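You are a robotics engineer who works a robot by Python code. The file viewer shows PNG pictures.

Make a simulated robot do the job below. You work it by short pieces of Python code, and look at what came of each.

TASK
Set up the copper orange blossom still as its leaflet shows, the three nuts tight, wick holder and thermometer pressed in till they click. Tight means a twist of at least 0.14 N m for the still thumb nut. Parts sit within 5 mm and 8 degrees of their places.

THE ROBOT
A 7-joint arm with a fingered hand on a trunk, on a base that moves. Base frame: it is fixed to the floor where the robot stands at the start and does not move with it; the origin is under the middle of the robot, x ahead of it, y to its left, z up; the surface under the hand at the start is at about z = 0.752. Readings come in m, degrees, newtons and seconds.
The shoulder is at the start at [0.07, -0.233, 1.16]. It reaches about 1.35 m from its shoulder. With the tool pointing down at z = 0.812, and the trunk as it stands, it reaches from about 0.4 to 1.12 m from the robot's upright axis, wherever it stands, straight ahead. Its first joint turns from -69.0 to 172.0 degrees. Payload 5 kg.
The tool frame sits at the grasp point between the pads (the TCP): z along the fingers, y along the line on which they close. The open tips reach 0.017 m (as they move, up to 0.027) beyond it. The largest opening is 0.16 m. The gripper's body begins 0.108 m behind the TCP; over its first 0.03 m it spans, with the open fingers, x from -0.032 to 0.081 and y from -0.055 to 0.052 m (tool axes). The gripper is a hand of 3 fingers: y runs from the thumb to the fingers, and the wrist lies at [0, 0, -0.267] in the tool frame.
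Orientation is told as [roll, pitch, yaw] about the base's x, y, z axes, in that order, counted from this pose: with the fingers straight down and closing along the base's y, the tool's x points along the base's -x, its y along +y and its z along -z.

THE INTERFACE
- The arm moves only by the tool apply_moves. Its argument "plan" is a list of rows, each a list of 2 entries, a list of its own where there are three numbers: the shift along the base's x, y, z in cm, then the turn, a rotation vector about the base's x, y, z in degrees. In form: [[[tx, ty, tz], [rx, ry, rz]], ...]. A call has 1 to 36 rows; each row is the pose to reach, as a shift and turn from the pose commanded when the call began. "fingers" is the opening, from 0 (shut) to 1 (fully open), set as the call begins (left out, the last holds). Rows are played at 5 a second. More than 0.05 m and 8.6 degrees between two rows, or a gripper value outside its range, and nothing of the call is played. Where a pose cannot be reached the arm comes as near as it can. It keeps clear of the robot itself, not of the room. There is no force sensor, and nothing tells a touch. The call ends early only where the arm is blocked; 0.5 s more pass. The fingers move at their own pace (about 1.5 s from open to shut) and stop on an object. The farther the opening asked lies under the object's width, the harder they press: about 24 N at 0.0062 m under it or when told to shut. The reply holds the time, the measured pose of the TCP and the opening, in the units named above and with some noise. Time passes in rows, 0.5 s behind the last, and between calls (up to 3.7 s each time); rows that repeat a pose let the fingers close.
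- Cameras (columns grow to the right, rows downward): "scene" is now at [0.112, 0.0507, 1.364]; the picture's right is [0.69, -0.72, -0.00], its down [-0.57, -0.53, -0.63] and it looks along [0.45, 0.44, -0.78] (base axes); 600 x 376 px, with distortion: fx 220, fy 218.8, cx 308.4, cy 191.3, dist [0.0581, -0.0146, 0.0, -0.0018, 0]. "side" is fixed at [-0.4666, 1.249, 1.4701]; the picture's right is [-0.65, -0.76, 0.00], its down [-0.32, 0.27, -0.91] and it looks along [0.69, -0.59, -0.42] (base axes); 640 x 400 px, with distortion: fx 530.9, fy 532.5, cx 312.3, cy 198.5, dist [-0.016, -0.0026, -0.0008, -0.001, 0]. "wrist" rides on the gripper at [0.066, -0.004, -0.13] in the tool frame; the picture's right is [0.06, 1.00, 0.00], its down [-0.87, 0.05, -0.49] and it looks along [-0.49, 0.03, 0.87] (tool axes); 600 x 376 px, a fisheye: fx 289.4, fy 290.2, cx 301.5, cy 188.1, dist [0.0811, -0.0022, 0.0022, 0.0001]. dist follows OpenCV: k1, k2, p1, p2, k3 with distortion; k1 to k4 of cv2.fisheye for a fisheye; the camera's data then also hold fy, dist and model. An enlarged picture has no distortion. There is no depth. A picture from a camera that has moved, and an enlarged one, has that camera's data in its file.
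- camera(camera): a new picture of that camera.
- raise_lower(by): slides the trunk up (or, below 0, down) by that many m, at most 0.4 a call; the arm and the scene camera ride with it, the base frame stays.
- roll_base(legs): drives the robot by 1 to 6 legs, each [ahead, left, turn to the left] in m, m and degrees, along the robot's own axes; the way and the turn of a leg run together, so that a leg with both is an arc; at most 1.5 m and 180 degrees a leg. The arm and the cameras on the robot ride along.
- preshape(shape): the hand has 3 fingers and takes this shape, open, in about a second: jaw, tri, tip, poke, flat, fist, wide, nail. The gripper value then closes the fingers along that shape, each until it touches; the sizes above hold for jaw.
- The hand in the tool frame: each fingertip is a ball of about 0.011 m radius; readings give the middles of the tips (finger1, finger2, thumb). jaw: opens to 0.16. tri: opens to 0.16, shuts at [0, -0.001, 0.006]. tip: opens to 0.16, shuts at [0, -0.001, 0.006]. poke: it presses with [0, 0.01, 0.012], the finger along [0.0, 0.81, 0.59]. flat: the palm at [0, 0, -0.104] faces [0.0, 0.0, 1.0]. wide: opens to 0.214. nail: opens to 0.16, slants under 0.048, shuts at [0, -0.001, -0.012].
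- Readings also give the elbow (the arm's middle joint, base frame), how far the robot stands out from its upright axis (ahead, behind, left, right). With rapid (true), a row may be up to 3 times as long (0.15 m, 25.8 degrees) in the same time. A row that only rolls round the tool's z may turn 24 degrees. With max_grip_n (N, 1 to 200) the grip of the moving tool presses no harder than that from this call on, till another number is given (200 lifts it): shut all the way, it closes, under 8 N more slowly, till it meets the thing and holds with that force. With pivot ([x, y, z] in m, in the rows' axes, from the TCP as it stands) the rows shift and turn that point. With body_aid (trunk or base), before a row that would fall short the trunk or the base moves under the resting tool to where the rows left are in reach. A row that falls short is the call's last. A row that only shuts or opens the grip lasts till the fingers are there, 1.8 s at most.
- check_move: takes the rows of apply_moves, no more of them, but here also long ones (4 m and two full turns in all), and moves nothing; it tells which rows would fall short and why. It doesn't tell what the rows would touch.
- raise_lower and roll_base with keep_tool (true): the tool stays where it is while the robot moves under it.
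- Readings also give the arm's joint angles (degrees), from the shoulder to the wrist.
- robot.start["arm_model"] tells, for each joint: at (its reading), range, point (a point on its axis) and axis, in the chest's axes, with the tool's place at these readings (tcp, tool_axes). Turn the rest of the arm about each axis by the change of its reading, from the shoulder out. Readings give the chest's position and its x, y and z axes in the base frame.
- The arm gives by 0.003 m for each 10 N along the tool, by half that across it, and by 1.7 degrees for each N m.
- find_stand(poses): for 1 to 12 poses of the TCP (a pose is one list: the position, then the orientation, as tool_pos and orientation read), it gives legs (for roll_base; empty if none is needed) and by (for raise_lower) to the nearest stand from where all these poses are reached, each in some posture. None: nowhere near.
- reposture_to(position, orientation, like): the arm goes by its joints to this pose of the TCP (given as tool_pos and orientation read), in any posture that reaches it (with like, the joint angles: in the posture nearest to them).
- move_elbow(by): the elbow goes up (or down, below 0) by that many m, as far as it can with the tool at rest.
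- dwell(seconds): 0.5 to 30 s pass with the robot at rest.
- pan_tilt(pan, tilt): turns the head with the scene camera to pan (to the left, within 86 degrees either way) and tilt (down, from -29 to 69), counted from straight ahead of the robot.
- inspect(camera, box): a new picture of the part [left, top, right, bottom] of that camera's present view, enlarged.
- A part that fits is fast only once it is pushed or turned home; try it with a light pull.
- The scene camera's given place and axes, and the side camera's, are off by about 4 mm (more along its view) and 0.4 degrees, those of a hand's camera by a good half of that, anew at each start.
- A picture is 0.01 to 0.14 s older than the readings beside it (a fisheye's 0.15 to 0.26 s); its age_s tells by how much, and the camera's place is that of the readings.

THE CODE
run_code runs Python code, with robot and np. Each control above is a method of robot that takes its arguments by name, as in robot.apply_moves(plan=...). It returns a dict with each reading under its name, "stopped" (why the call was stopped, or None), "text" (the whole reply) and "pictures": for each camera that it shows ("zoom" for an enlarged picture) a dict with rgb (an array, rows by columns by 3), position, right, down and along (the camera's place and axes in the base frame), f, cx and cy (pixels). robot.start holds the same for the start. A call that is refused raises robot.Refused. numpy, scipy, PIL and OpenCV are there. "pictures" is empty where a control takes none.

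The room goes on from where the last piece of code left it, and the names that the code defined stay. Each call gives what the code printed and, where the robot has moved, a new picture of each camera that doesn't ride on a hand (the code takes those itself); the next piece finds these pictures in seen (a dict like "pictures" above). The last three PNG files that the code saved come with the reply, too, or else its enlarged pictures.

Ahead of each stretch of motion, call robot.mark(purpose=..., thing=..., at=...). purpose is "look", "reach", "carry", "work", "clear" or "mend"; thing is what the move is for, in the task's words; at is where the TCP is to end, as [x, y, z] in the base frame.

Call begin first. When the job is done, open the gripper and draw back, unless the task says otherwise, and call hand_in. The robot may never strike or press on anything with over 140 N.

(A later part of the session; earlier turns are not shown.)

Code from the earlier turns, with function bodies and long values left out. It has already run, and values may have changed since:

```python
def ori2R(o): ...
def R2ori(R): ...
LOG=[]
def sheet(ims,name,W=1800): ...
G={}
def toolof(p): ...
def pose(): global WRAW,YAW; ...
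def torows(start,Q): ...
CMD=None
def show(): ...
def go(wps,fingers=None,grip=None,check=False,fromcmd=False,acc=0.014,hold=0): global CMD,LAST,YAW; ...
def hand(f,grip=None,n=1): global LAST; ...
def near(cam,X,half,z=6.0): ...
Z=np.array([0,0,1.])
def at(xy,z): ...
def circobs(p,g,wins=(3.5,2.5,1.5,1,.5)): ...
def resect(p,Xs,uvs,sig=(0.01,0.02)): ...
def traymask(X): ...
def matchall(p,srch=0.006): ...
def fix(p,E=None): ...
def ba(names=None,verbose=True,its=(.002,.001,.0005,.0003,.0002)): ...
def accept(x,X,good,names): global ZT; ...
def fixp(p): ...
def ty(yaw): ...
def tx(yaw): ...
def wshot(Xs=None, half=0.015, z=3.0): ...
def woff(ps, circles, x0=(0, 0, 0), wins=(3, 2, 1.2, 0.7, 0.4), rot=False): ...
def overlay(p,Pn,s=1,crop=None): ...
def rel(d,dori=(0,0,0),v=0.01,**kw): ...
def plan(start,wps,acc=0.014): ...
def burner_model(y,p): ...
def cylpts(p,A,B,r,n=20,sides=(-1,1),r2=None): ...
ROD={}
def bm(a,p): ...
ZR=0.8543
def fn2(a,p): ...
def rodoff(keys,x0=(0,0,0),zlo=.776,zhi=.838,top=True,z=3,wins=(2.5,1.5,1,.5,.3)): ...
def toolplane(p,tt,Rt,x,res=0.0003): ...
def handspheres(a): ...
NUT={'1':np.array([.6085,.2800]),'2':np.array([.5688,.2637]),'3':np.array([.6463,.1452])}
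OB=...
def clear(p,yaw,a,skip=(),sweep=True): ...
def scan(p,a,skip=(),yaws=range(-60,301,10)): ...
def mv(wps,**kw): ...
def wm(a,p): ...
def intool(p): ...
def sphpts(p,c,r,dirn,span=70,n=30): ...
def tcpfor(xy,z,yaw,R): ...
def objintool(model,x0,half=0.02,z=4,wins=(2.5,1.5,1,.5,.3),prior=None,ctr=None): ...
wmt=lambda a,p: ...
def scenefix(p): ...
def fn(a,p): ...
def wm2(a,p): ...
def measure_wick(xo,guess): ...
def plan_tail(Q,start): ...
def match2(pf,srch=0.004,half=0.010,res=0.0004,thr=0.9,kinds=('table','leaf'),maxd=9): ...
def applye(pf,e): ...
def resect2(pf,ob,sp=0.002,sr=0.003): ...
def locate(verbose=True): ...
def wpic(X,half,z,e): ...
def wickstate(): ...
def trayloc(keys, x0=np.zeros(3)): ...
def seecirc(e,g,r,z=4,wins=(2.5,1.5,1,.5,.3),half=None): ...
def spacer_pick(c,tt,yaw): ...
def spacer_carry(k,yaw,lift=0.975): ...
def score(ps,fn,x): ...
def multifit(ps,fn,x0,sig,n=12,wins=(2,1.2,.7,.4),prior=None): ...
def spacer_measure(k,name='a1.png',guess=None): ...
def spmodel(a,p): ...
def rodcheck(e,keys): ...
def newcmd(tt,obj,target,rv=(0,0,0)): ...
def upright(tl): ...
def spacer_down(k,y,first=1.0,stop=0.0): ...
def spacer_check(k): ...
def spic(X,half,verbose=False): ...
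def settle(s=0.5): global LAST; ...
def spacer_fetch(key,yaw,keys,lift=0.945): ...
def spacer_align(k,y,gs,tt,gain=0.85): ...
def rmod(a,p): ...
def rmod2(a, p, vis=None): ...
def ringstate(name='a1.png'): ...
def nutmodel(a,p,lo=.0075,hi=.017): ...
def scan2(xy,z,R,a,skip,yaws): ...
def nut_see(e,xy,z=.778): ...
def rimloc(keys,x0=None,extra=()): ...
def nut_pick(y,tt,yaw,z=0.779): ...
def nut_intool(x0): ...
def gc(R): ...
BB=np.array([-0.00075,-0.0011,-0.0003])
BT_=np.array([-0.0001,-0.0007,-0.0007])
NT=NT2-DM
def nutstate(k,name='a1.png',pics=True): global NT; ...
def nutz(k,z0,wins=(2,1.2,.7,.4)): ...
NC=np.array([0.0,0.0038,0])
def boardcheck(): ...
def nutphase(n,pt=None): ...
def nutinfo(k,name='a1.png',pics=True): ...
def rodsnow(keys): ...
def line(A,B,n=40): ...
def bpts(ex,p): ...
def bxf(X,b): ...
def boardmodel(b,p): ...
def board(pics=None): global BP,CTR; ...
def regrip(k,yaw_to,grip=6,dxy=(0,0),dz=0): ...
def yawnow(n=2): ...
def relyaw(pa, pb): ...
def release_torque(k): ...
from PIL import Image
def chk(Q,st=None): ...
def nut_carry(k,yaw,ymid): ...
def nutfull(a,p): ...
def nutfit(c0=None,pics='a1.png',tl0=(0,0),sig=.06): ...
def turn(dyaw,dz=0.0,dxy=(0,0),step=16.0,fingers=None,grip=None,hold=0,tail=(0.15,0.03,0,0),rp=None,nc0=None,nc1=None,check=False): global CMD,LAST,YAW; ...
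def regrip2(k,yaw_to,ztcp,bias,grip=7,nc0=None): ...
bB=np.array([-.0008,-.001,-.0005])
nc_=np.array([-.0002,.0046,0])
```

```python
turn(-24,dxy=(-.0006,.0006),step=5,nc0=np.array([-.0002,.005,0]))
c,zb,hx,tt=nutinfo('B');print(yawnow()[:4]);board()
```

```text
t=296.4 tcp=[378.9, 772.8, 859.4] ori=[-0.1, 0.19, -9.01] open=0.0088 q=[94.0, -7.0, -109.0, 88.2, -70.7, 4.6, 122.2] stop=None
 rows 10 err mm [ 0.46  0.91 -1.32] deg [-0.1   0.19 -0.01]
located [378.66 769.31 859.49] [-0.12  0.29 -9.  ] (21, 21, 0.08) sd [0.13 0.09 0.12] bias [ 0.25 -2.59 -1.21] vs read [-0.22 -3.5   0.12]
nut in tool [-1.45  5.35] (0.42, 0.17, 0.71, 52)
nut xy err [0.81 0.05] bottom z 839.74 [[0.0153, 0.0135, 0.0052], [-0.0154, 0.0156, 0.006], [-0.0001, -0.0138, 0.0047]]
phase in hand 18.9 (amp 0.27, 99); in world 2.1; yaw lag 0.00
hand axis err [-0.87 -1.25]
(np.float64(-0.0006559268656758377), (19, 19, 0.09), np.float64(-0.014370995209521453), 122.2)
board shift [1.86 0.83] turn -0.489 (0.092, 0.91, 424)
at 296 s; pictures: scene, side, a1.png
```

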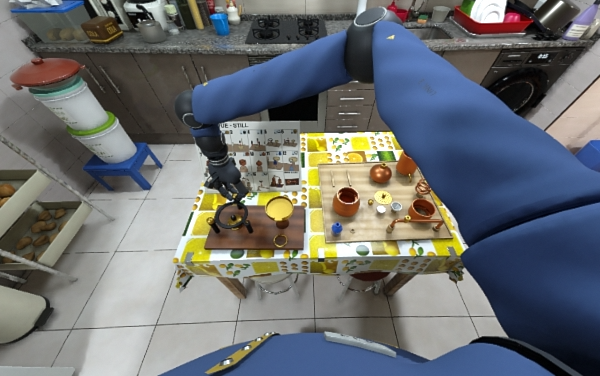

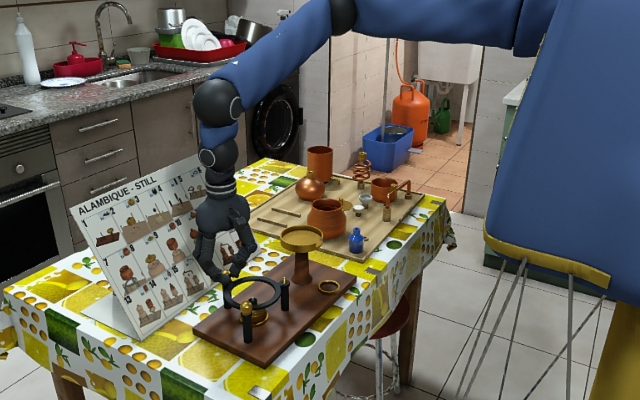

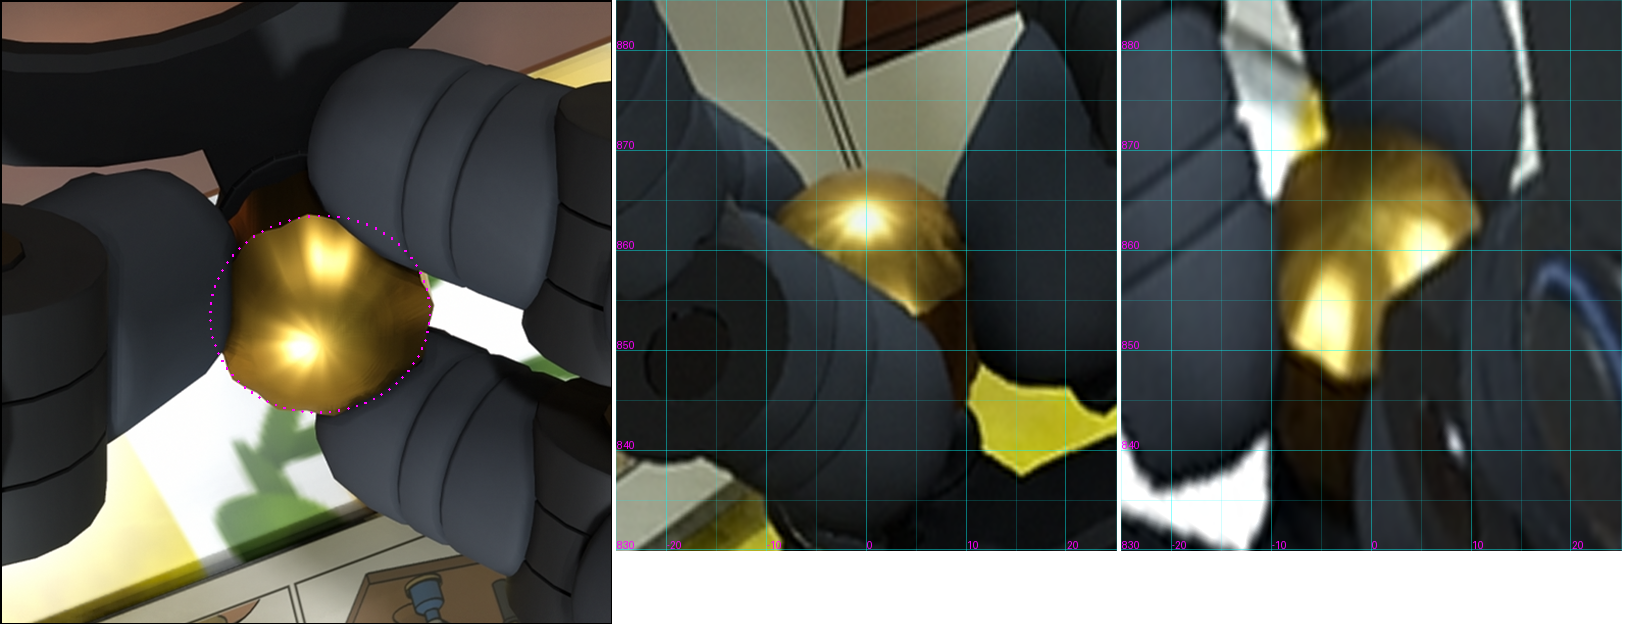

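```python
turn(-24,dxy=(0.0003,.0003),step=5,nc0=np.array([-.0005,.005,0]))
c,zb,hx,tt=nutinfo('B');print(yawnow()[:4]);board()
```

```text
t=298.5 tcp=[376.5, 774.2, 859.9] ori=[-0.1, 0.05, -32.9] open=0.0079 q=[94.2, -7.2, -109.0, 88.3, -70.7, 4.6, 146.5] stop=None
 rows 10 err mm [-0.37  1.03 -0.77] deg [-0.1   0.05  0.1 ]
located [375.75 771.17 859.6 ] [ -0.11   0.05 -32.88] (43, 39, 0.07) sd [0.08 0.06 0.12] bias [-1.1  -1.97 -1.1 ] vs read [-0.73 -3.   -0.33]
nut in tool [-2.71  5.19] (0.42, 0.191, 0.72, 50)
nut xy err [ 0.7  -0.19] bottom z 839.85 [[0.0145, 0.0098, 0.0048], [-0.0144, 0.0174, 0.007], [0.0, -0.0143, 0.0035]]
phase in hand 0.7 (amp 0.26, 90); in world 26.5; yaw lag 0.12
hand axis err [-2.33  0.11]
(np.float64(0.09756437003142082), (40, 36, 0.07), np.float64(0.0984649723680775), 146.5)
board shift [1.85 0.83] turn -0.491 (0.094, 0.91, 424)
at 299 s; pictures: scene, side, a1.png
```

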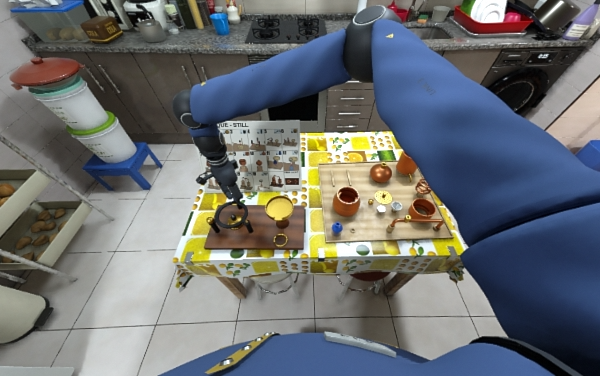

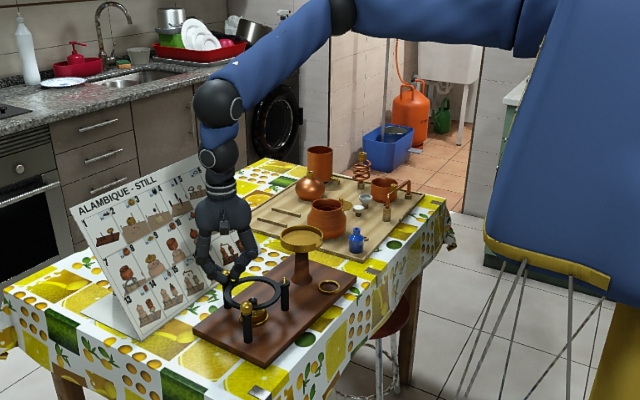

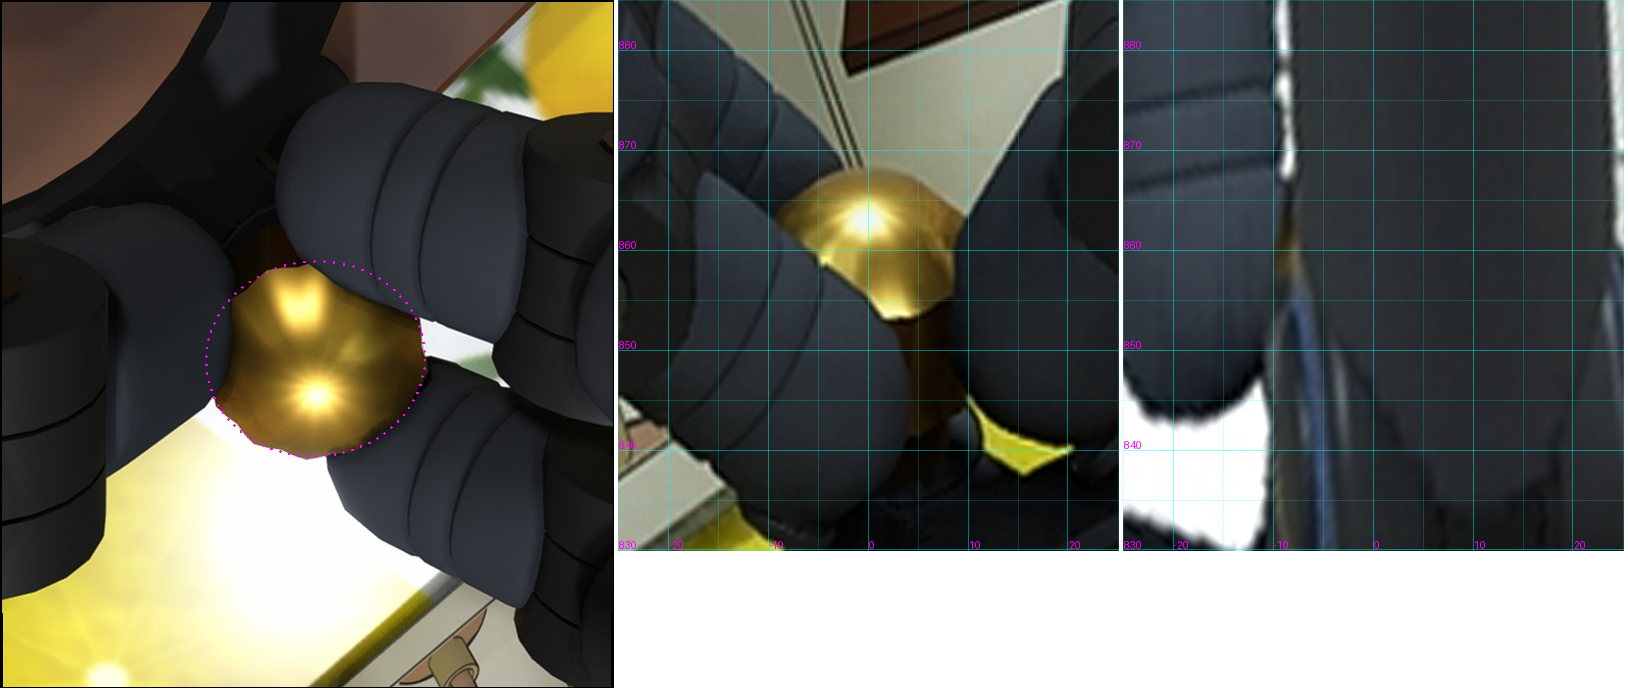

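```python
release_torque('B')
bB=np.array([.0002,-.0013,-.0009])
nc_=np.array([-.0005,.005,0])
P=CMD[0]+ori2R(CMD[1])@nc_;T=at(ROD['B'],.8603)-bB;d=T-P;print((d*1000).round(2))
turn(40-CMD[1][2],dz=d[2],dxy=d[:2],step=18,tail=(0.1,0),nc0=nc_,nc1=NC)
hand(0,grip=200)
c,zb,hx,tt=nutinfo('B');print(yawnow()[:4])
```

```text
t=300.7 tcp=[378.5, 773.6, 858.9] ori=[-0.1, 0.06, -33.08] open=0.0321 q=[94.2, -7.3, -108.9, 88.1, -70.8, 4.7, 146.4] stop=None
 tips [[15.5, 25.7, 6.7], [-15.2, 25.6, 5.7], [-0.4, -28.3, 4.4]]
lag 0.1 (40, 36, 0.07) -> -0.01 (44, 43, 0.06) spring 0.1 N m 0.06 j7 146.5 146.4
[-0.06 -1.51  0.5 ]
t=302.5 tcp=[382.9, 774.1, 860.6] ori=[-0.12, 0.3, 39.99] open=0.0321 q=[101.9, -10.3, -118.8, 89.4, -59.4, 12.1, 77.9] stop=None
 rows 8 err mm [ 0.51  1.46 -0.65] deg [-0.12  0.3  -0.01]
t=304.0 tcp=[382.8, 774.2, 860.2] ori=[-0.13, 0.31, 39.81] open=0.0128 q=[101.9, -10.3, -118.8, 89.3, -59.4, 12.1, 78.0] stop=None
 tips [[14.9, 12.8, 5.1], [-15.0, 16.2, 6.3], [-0.2, -18.0, 4.0]]
located [381.08 772.23 860.77] [-0.07  0.36 39.81] (57, 53, 0.08) sd [0.05 0.07 0.07] bias [-1.29 -0.41 -0.43] vs read [-1.73 -1.99  0.53]
nut in tool [-0.93  2.61] (0.6, 0.156, 0.77, 70)
nut xy err [-0.02  0.58] bottom z 841.03 [[0.0149, 0.0128, 0.0051], [-0.015, 0.0162, 0.0063], [-0.0002, -0.018, 0.004]]
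phase in hand 12.7 (amp 0.27, 107); in world 27.1; yaw lag -0.19
hand axis err [-1.48  0.9 ]
(np.float64(-0.18231892836922725), (56, 51, 0.09), np.float64(-0.18607436437838487), 78.0)
at 304 s; pictures: scene, side, a1.png
```

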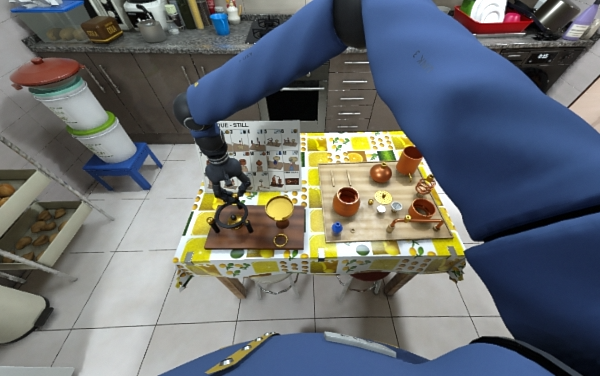

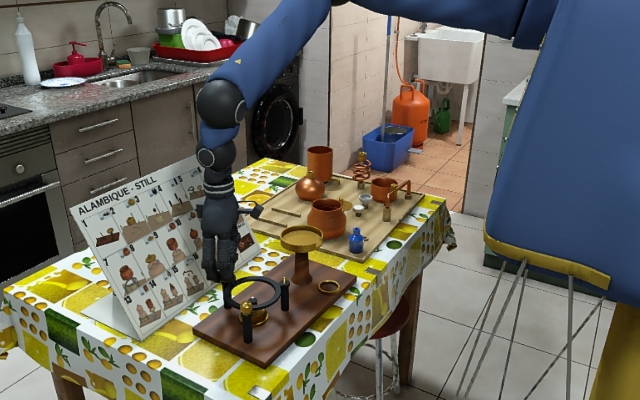

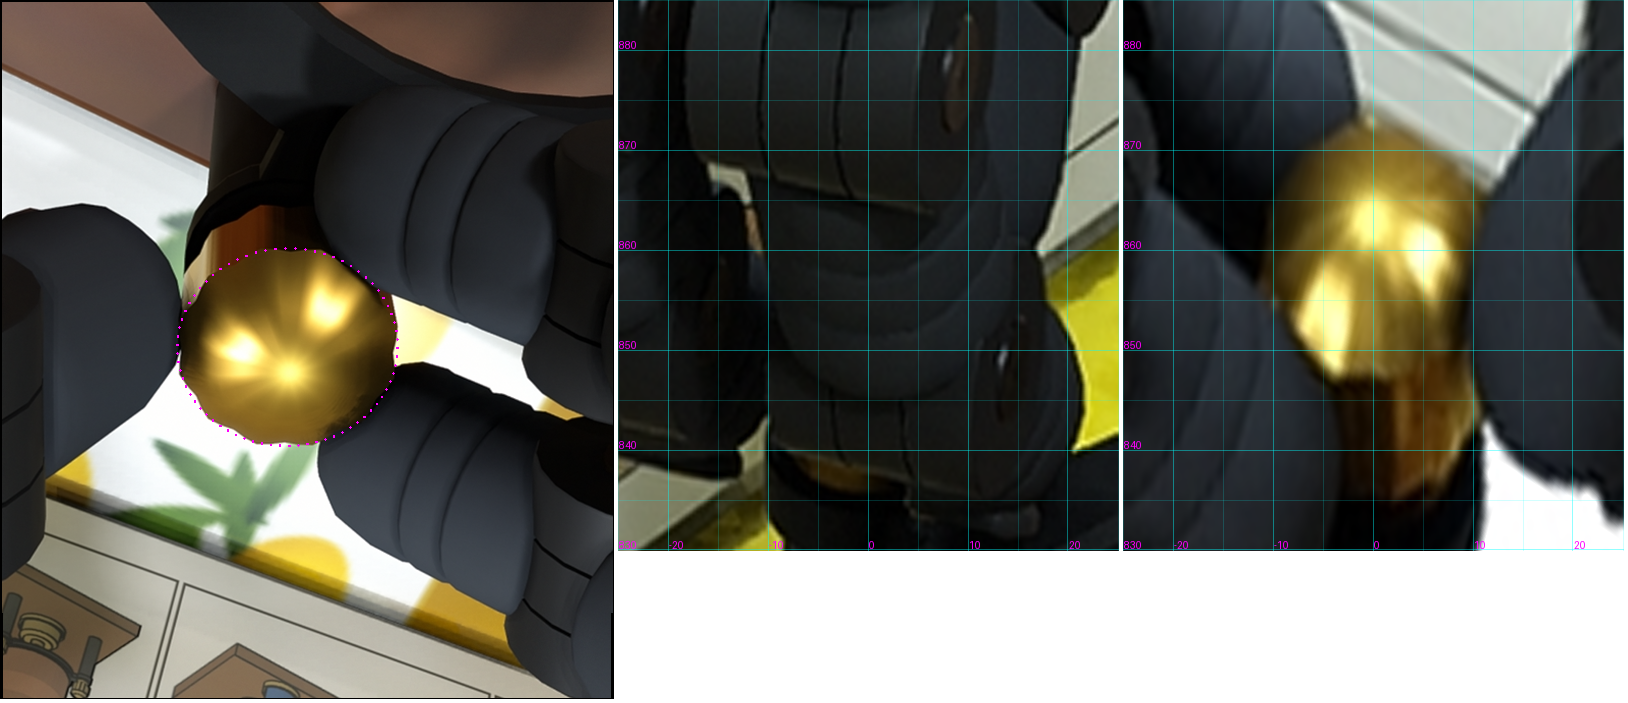

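```python
turn(-26,dxy=(0.0008,-.0003),dz=-0.0002,step=5,fingers=0,grip=200,hold=3,tail=(0,))
print(yawnow()[:4]);c,zb,hx,tt=nutinfo('B');board()
```

```text
t=306.4 tcp=[380.1, 771.7, 858.5] ori=[0.29, 0.4, 14.45] open=0.0116 q=[98.7, -8.7, -115.1, 89.0, -63.5, 9.1, 101.3] stop=None
 rows 11 err mm [-1.52  0.15 -2.52] deg [0.29 0.4  0.45]
(np.float64(2.103234055526542), (19, 19, 0.08), np.float64(0.4531648705777158), 101.3)
located [379.96 770.81 860.02] [ 0.19  0.41 16.03] (18, 18, 0.07) sd [0.21 0.39 0.29] bias [-1.69 -0.75 -0.98] vs read [-0.17 -0.9   1.55]
nut in tool [-1.85  3.77] (0.36, 0.171, 0.7, 47)
nut xy err [0.56 0.69] bottom z 840.29 [[0.0153, 0.0087, 0.0035], [-0.015, 0.0162, 0.0063], [-0.0002, -0.0153, 0.0024]]
phase in hand 20.7 (amp 0.26, 83); in world 25.3; yaw lag 2.03
hand axis err [-1.22  0.21]
board shift [1.84 0.82] turn -0.491 (0.085, 0.93, 424)
at 306 s; pictures: scene, side, a1.png
```

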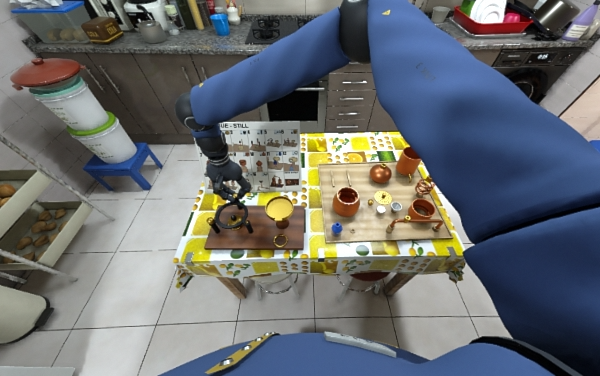

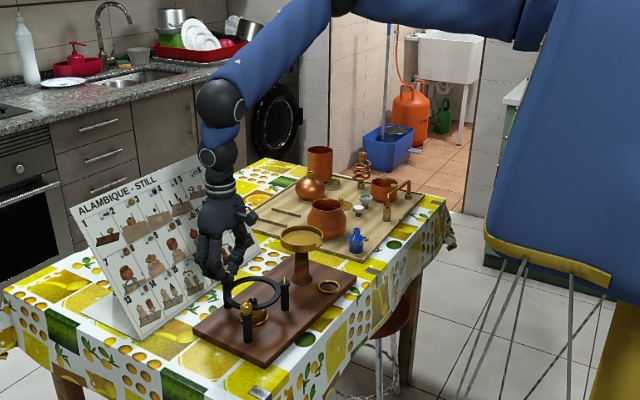

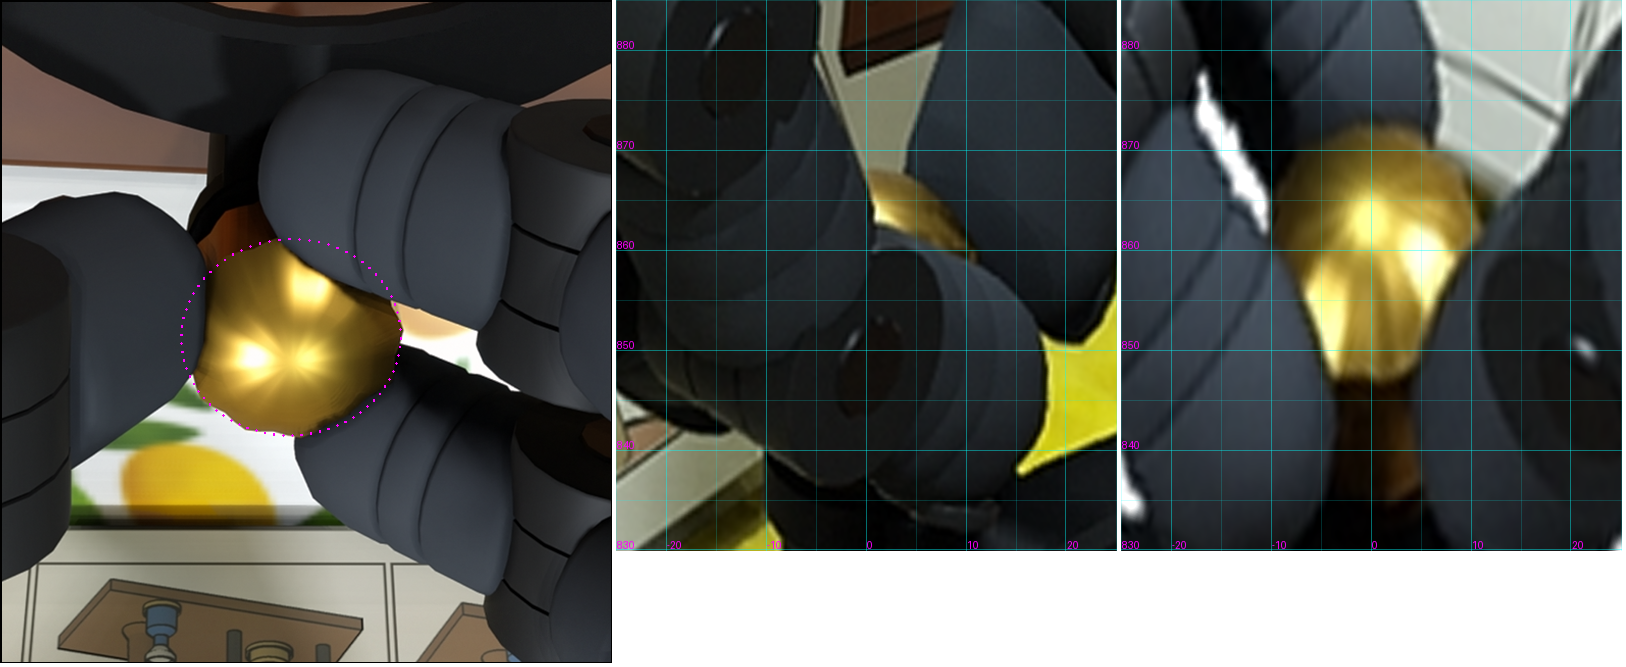

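```python
settle(0.5)
c,zb,hx,tt=nutinfo('B',pics=False)
release_torque('B')
n,im=nut_intool(NT);ph=nutphase(n);e,tt,Rt=locate();print(ph,(R2ori(Rt)[2]+180-ph[0])%30)
for l in LOG[-12:]: print(l['time'],l['orientation'],l['joint angles'][6],l['opening'])
```

```text
located [379.5  770.56 860.  ] [ 0.21  0.5  14.34] (51, 44, 0.12) sd [0.06 0.05 0.05] bias [-2.15 -1.01 -1.  ] vs read [-2.   -2.73 -0.18]
nut in tool [-2.05  3.73] (0.38, 0.155, 0.75, 51)
nut xy err [0.44 0.44] bottom z 840.26 [[0.0153, 0.0087, 0.0035], [-0.015, 0.0162, 0.0063], [-0.0005, -0.0158, 0.0037]]
phase in hand 18.9 (amp 0.27, 87); in world 25.5; yaw lag 0.34
hand axis err [-1.56 -0.01]
t=308.3 tcp=[382.1, 773.3, 861.3] ori=[0.33, 0.38, 13.95] open=0.0296 q=[98.7, -8.6, -114.9, 88.9, -63.7, 9.2, 101.6] stop=None
 tips [[14.8, 25.9, 6.8], [-15.4, 25.7, 6.8], [-0.1, -26.8, 4.7]]
lag 0.34 (50, 43, 0.1) -> 0.02 (55, 51, 0.1) spring 0.32 N m 0.19 j7 101.4 101.6
nut in tool [0.62 3.38] (0.64, 0.128, 0.65, 71)
located [381.4  771.27 861.39] [ 0.25  0.45 14.02] (56, 52, 0.11) sd [0.05 0.04 0.05] bias [-0.25 -0.3   0.39] vs read [-0.74 -2.    0.09]
(np.float64(17.79334771150714), np.float64(0.27123892291845775), 108) 26.230825015839685
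281.5 [0.0, 0.4, -48.9] 161.0 0.0092
286.2 [-0.1, 0.2, -145.3] -83.8 0.0288
288.1 [-0.1, 0.2, -145.3] -83.7 0.0115
291.2 [0.2, 0.1, 64.7] 47.9 0.0089
294.3 [-0.1, 0.4, 15.1] 97.8 0.0088
296.4 [-0.1, 0.3, -9.1] 122.2 0.0088
298.5 [0.0, 0.1, -33.0] 146.5 0.0079
300.7 [-0.1, 0.1, -33.1] 146.4 0.0321
302.5 [-0.1, 0.5, 39.9] 77.9 0.0321
304.0 [-0.1, 0.4, 39.6] 78.0 0.0128
306.4 [0.2, 0.4, 14.5] 101.3 0.0116
308.3 [0.2, 0.5, 13.9] 101.6 0.0296
at 308 s; pictures: scene, side, 2463_zoom.png, 2464_zoom.png, 2465_zoom.png
```

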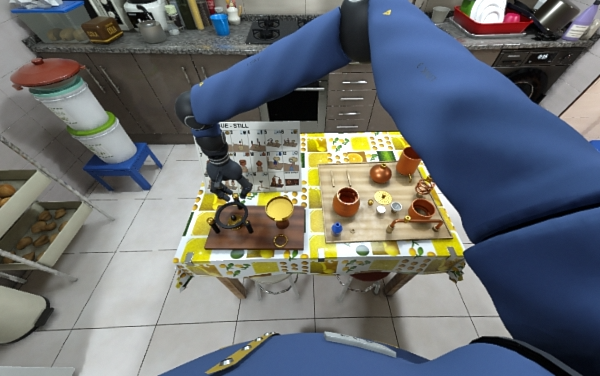

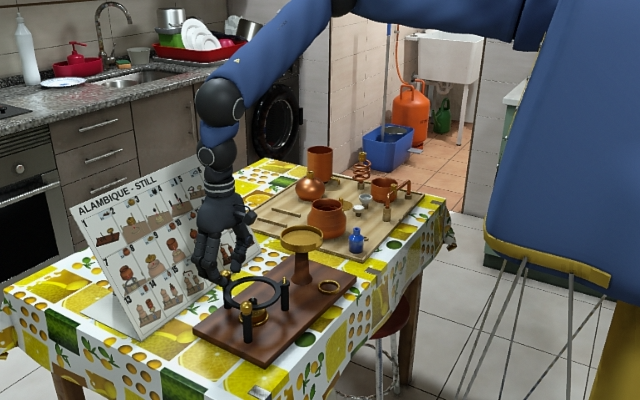

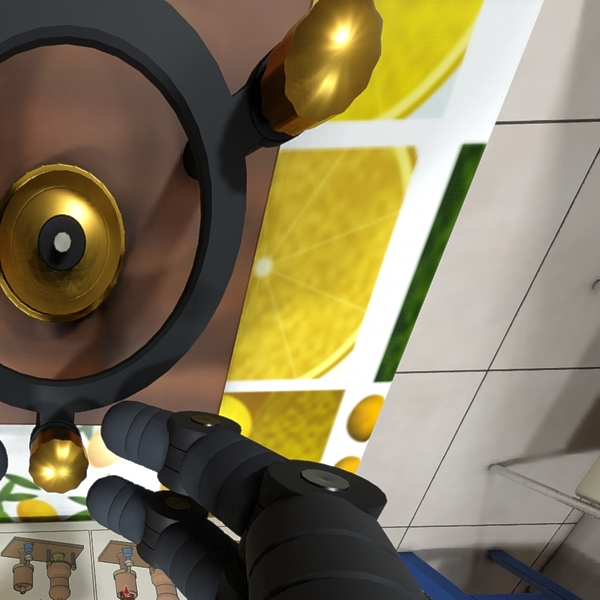

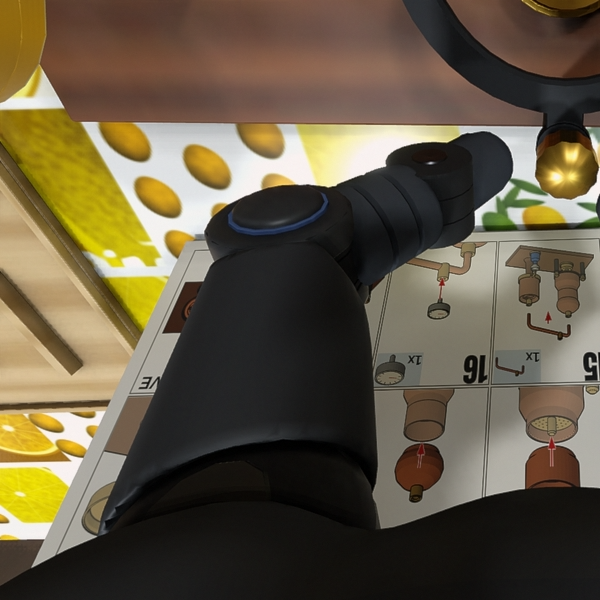

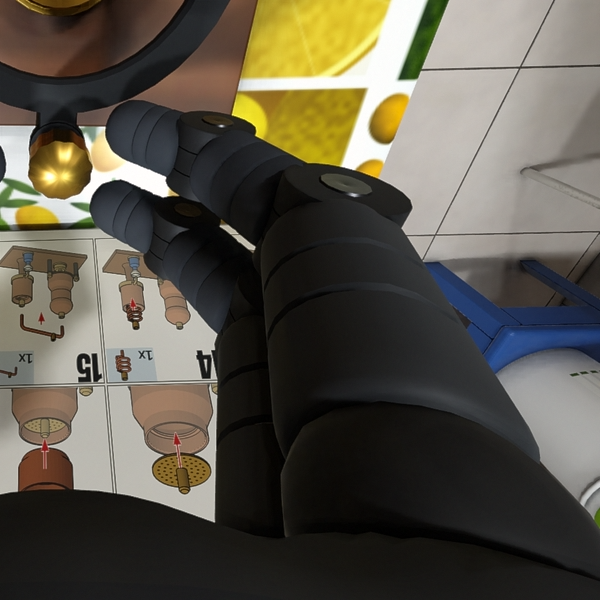

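```python
OB['nutB']=[(ROD['B'][0],ROD['B'][1],.0112,.866)]
scan2(NUT['2'],.7795,.011,.0254,('nut2',),range(55,110,4));scan2(NUT['2'],.7795,.011,.0254,('nut2',),range(220,270,4))
p0=CMD[0].copy();yw=79
gp=tcpfor(NUT['2'],0.808,yw,.011)-BT_
wps=[(at(p0,0.90),CMD[1][2],0.014,0.01),(at(p0+np.array([0.012,-0.03,0]),0.945),CMD[1][2]+6,0.03,0.03),(at(gp+np.array([-0.012,0.03,0]),0.915),yw-3,0.045,0.04),(at(gp,0.85),yw,0.03,0.01),(gp,yw,0.018)]
Q=plan(CMD,wps);print(len(Q),sorted((clear(q[:3],q[3:],0.026,('nut2','nutB','ringB','rods','spB')),i) for i,q in enumerate(Q))[:3]);chk(Q)
```

```text
55:-6pot 59:-5pot 63:-4pot 67:-2pot 71:0pot 75:3sie 79:4sie 83:2the 87:0the 91:-2the 95:-4the 99:-6the 103:-8the 107:-9the
220:-9pot 224:-6pot 228:-4pot 232:-1pot 236:1pot 240:2sie 244:2sie 248:1sie 252:1sie 256:1sie 260:1sie 264:1sie 268:1sie
25 [((np.float64(10.9), 'thermo'), 23), ((np.float64(10.9), 'thermo'), 24), ((np.float64(11.0), 'thermo'), 22)]
25 every row is in reach
at 308 s; pictures: scene, side
```

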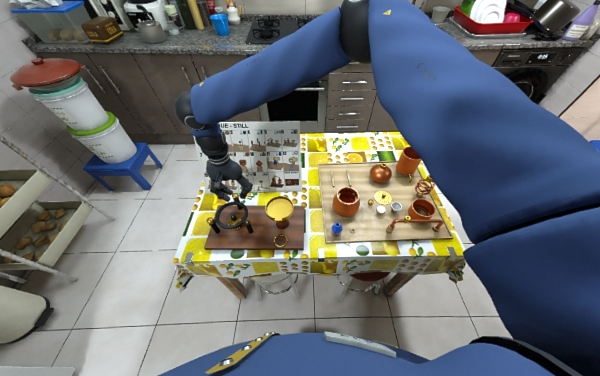

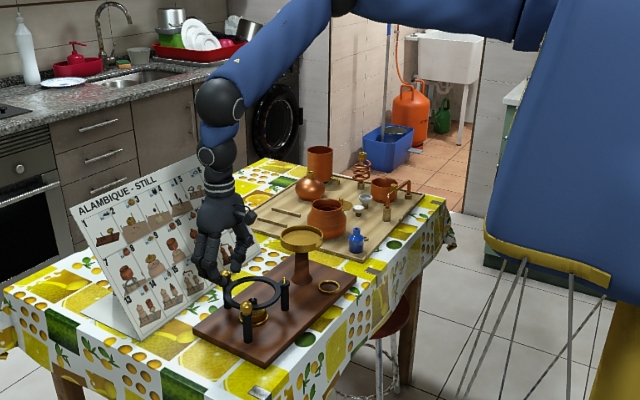

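```python
gp=tcpfor(NUT['2'],0.802,yw,.011)-BT_
print(clear(gp,yw,.0254,('nut2',)))
wps=[(at(p0,0.90),CMD[1][2],0.014,0.01),(at(p0+np.array([0.012,-0.03,0]),0.945),CMD[1][2]+6,0.03,0.03),(at(gp+np.array([-0.008,0.02,0]),0.915),yw-2,0.045,0.035),(at(gp,0.85),yw,0.025,0.01),(gp,yw,0.014)]
robot.mark(purpose='reach',thing='still thumb nut',at=[float(NUT['2'][0]),float(NUT['2'][1]),0.779])
mv(wps,fingers=0.18);settle(0.5)
e,tt,Rt=trayloc([])
y,q,im=nut_see(e,NUT['2']);print((y-tt[:2])*1000)
e2,tt2,Rt2,ims=rimloc(['sieve','thermo'],extra=[np.r_[NUT['2'],.778,.0111]])
y2,q2,im2=nut_see(e2,NUT['2']);print((y2-tt2[:2])*1000)
sheet([im,im2]+ims,'a1.png')
```

```text
(np.float64(7.4), 'thermo')
t=313.6 tcp=[575.0, 264.8, 801.2] ori=[0.19, 0.17, 78.75] open=0.0279 q=[98.2, 42.9, -123.8, 111.0, -61.7, -4.2, 4.4] stop=None
 rows 26 err mm [ 1.66 -0.7  -1.48] deg [ 0.19  0.17 -0.25]
located [572.66 265.32 802.52] [ 0.09  0.19 78.67] (21, 18, 0.13) sd [0.23 0.26 0.19] bias [-0.64 -0.15 -0.18] vs read [-2.32  0.64  1.19]
nut [569.2027 266.2015] (0.63, 0.201, 0.65, 63) [-0.6871  0.738 ]
[-3.4531  0.8819]
rimloc [573.34 264.81 802.2 ] (0.75, 0.088, 0.91, 224) bias [ 0.04 -0.66 -0.5 ]
nut [569.8282 265.584 ] (0.61, 0.189, 0.59, 63) [-0.0617  0.1205]
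[-3.5106  0.7709]
at 314 s; pictures: scene, side, a1.png
```

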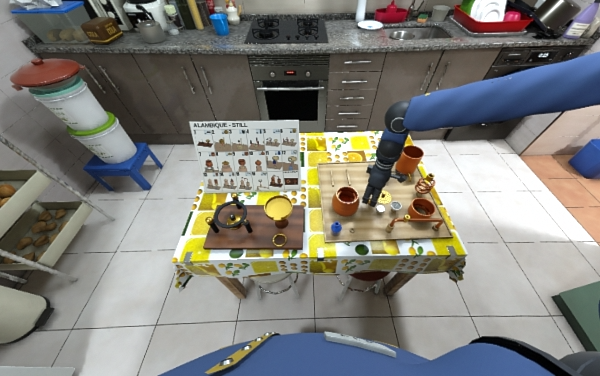

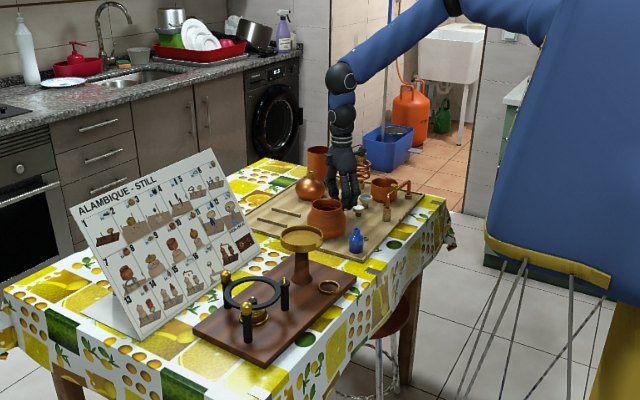

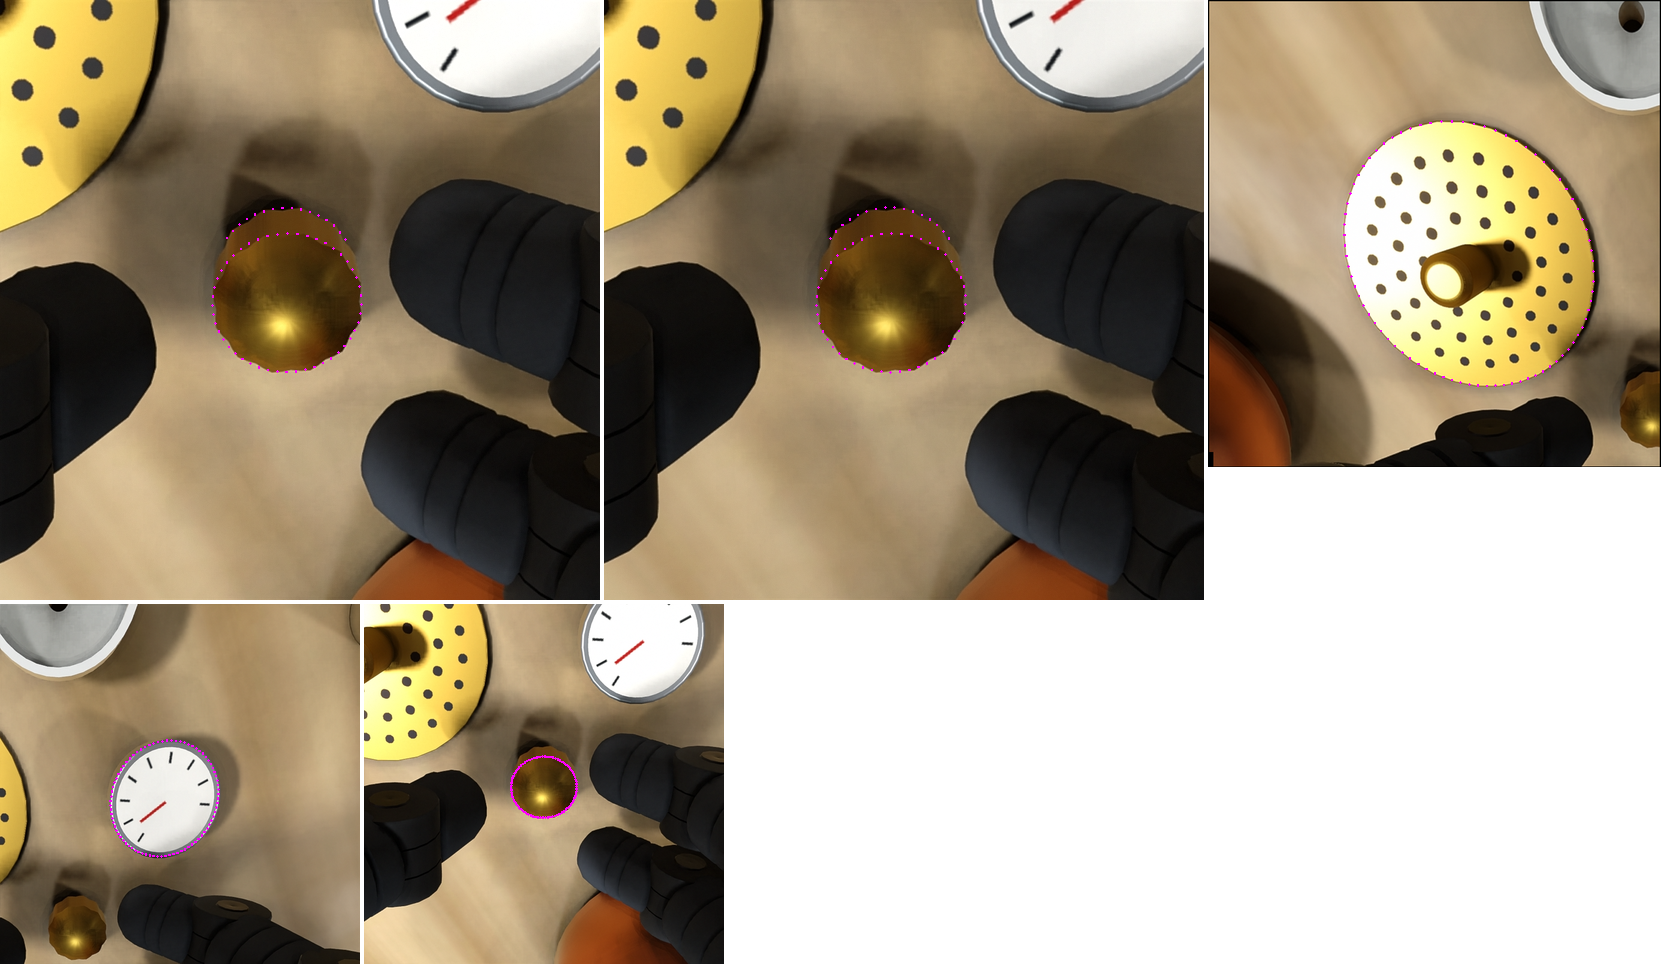

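```python
KEEP=globals().get('KEEP',{})
KEEP['n2']={k:wpic(X,h,z_,e2) for k,X,h,z_ in [('sieve',at(G['sieve'],.775),0.03,4),('thermo',at(G['thermo'],.778),0.024,5),('funnel',at(G['funnel'],.785),0.03,4),('tsock',at(G['tsock'],.845),0.03,3),('column',at(G['column'],.79),0.055,3)]}
sheet([Image.fromarray(p['rgb']) for p in KEEP['n2'].values()],'a2.png',W=2200)
gp=tcpfor(y2,0.7795,yw,.011);b=tt2-CMD[0]
mv([(at(gp-b,0.792),yw,0.008,0.003),(gp-b,yw,0.007)])
hand(0,grip=10)
n,im=nut_intool(NT);sheet([im],'a1.png')
```

```text
t=315.8 tcp=[573.7, 265.0, 779.2] ori=[0.13, 0.21, 78.73] open=0.0279 q=[96.2, 42.5, -124.0, 109.7, -60.5, -5.5, 3.6] stop=None
 rows 8 err mm [ 0.6  -0.5  -0.83] deg [ 0.13  0.21 -0.27]
t=317.2 tcp=[573.7, 265.0, 779.1] ori=[0.14, 0.22, 78.73] open=0.0105 q=[96.2, 42.5, -124.0, 109.6, -60.5, -5.5, 3.6] stop=None
 tips [[15.5, 15.0, 5.2], [-15.3, 17.3, 6.3], [0.4, -16.3, 3.4]]
nut in tool [-0.7   4.46] (0.45, 0.179, 0.77, 62)
at 317 s; pictures: scene, side, a1.png
```

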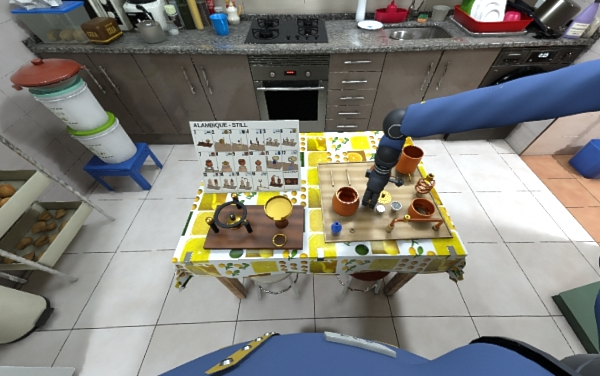

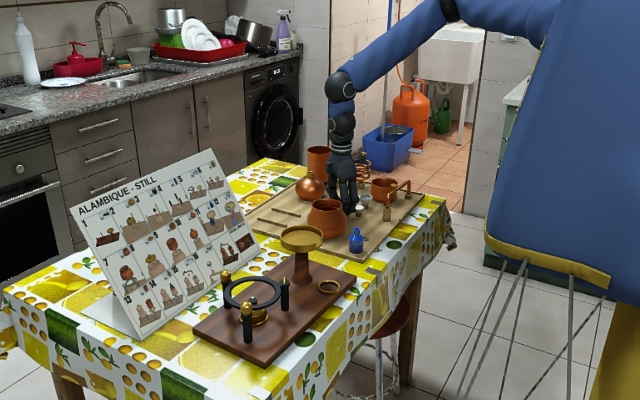

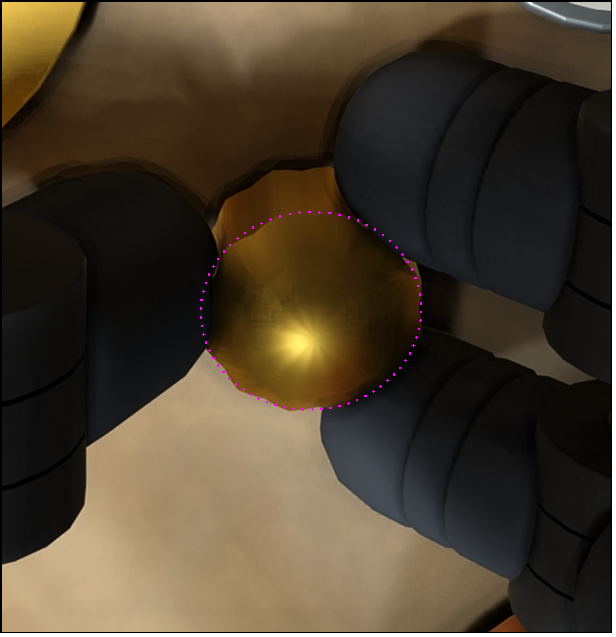

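```python
OB.pop('nut2',None)
p0=CMD[0].copy();y0=CMD[1][2];yaw=287;k='C'
tp=at(ROD[k],ZR+0.005+0.0188)-ori2R([0,0,yaw])@np.array([-.0003,.0038,.0005])-BB
robot.mark(purpose='carry',thing='still thumb nut',at=[float(tp[0]),float(tp[1]),0.863])
d=(tp-p0)[:2];d/=np.linalg.norm(d)
wps=[(at(p0,0.835),y0,0.018,0.01),(at(p0[:2]+0.02*d,0.945),y0+30,0.035,0.04),(at(tp[:2]-0.005*d,0.95),yaw-18,0.045,0.025),(at(tp,0.90),yaw,0.02,0.008),(tp,yaw,0.012)]
Q=plan(CMD,wps);print(len(Q),sorted((clear(q[:3],q[3:],0.018,()),i) for i,q in enumerate(Q))[:6]);chk(Q)
mv(wps);settle(0.5)
board()
a,B,tt,Rt=nutfit();print((B[:2]-ROD[k])*1000)
```

```text
39 [((np.float64(5.6), 'thermo'), 0), ((np.float64(12.9), 'thermo'), 1), ((np.float64(13.7), 'rods'), 36), ((np.float64(13.7), 'rods'), 37), ((np.float64(13.7), 'rods'), 38), ((np.float64(13.8), 'rods'), 35)]
39 every row is in reach
t=325.3 tcp=[293.3, 686.0, 878.3] ori=[-0.03, 0.34, 286.83] open=0.0105 q=[108.5, -7.8, -120.8, 109.5, -52.7, 6.6, -154.3] stop=None
 rows 39 err mm [ 1.55  2.22 -0.59] deg [-0.03  0.34 -0.17]
board shift [1.82 0.81] turn -0.487 (0.082, 0.91, 387)
located [291.28 683.07 879.2 ] [ -0.     0.42 286.8 ] (34, 27, 0.1) sd [0.14 0.1  0.21] bias [-0.43 -0.77  0.3 ] vs read [-1.97 -2.98  0.89]
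top [295.85 684.17 879.31] tilt deg [ 4.6 -0.8] (0.39, 0.161, 0.69, 191) bottom [294.36 684.42 860.57] in tool [-0.27  4.69 -0.11] axis in tool [-1.6  4.1]
[-0.3133  0.8692]
at 326 s; pictures: scene, side, a1.png
```

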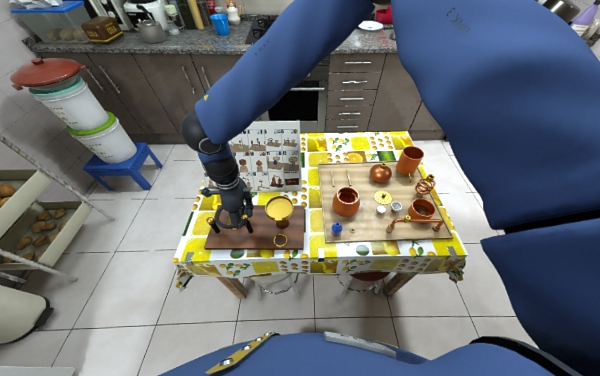

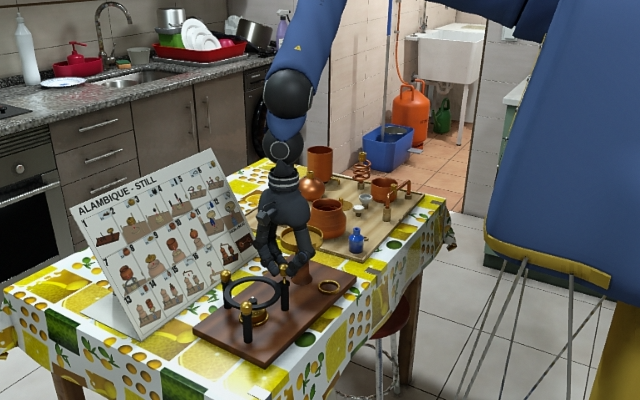

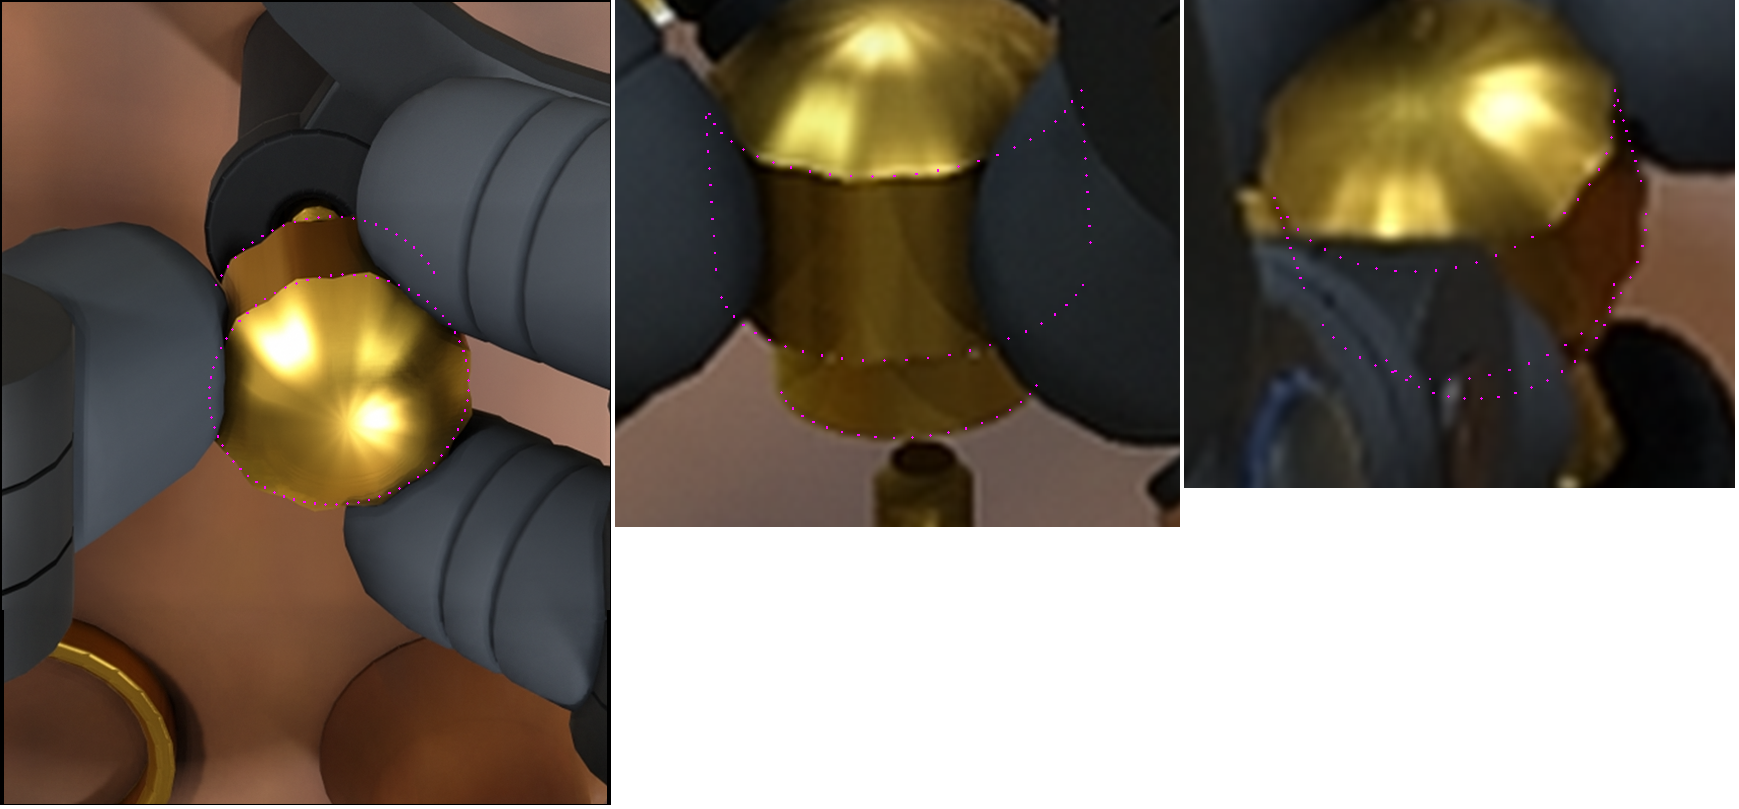

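```python
p,o=newcmd(tt,B,at(ROD[k],ZR+0.0025),upright(a[3:]*0.9));print(p,o)
mv([(p,o,0.003,0.0005),(p-0.005*Z,o,0.002)],grip=8)
a,B,tt,Rt=nutfit(at(ROD[k],ZR-.0025+.0188),sig=.03);print((B[:2]-ROD[k])*1000)
```

```text
[0.2907 0.6832 0.8749] [  3.7205  -1.8562 286.9397]
t=328.9 tcp=[293.3, 683.8, 870.2] ori=[3.7, -1.48, 286.71] open=0.01 q=[108.8, -10.3, -121.6, 109.9, -54.4, 3.8, -152.0] stop=None
 rows 15 err mm [2.59 0.63 0.31] deg [-0.02  0.38 -0.23]
located [290.6  682.   869.66] [  3.57  -1.5  286.72] (24, 18, 0.09) sd [0.14 0.13 0.27] bias [-0.1  -1.19 -0.21] vs read [-2.69 -1.82 -0.52]
top [294.43 682.91 870.17] tilt deg [-0.1  0. ] (0.38, 0.164, 0.66, 181) bottom [294.45 682.9  851.37] in tool [-0.24  3.95 -0.26] axis in tool [-1.5  3.5]
[-0.2181 -0.6437]
at 329 s; pictures: scene, side, a1.png
```

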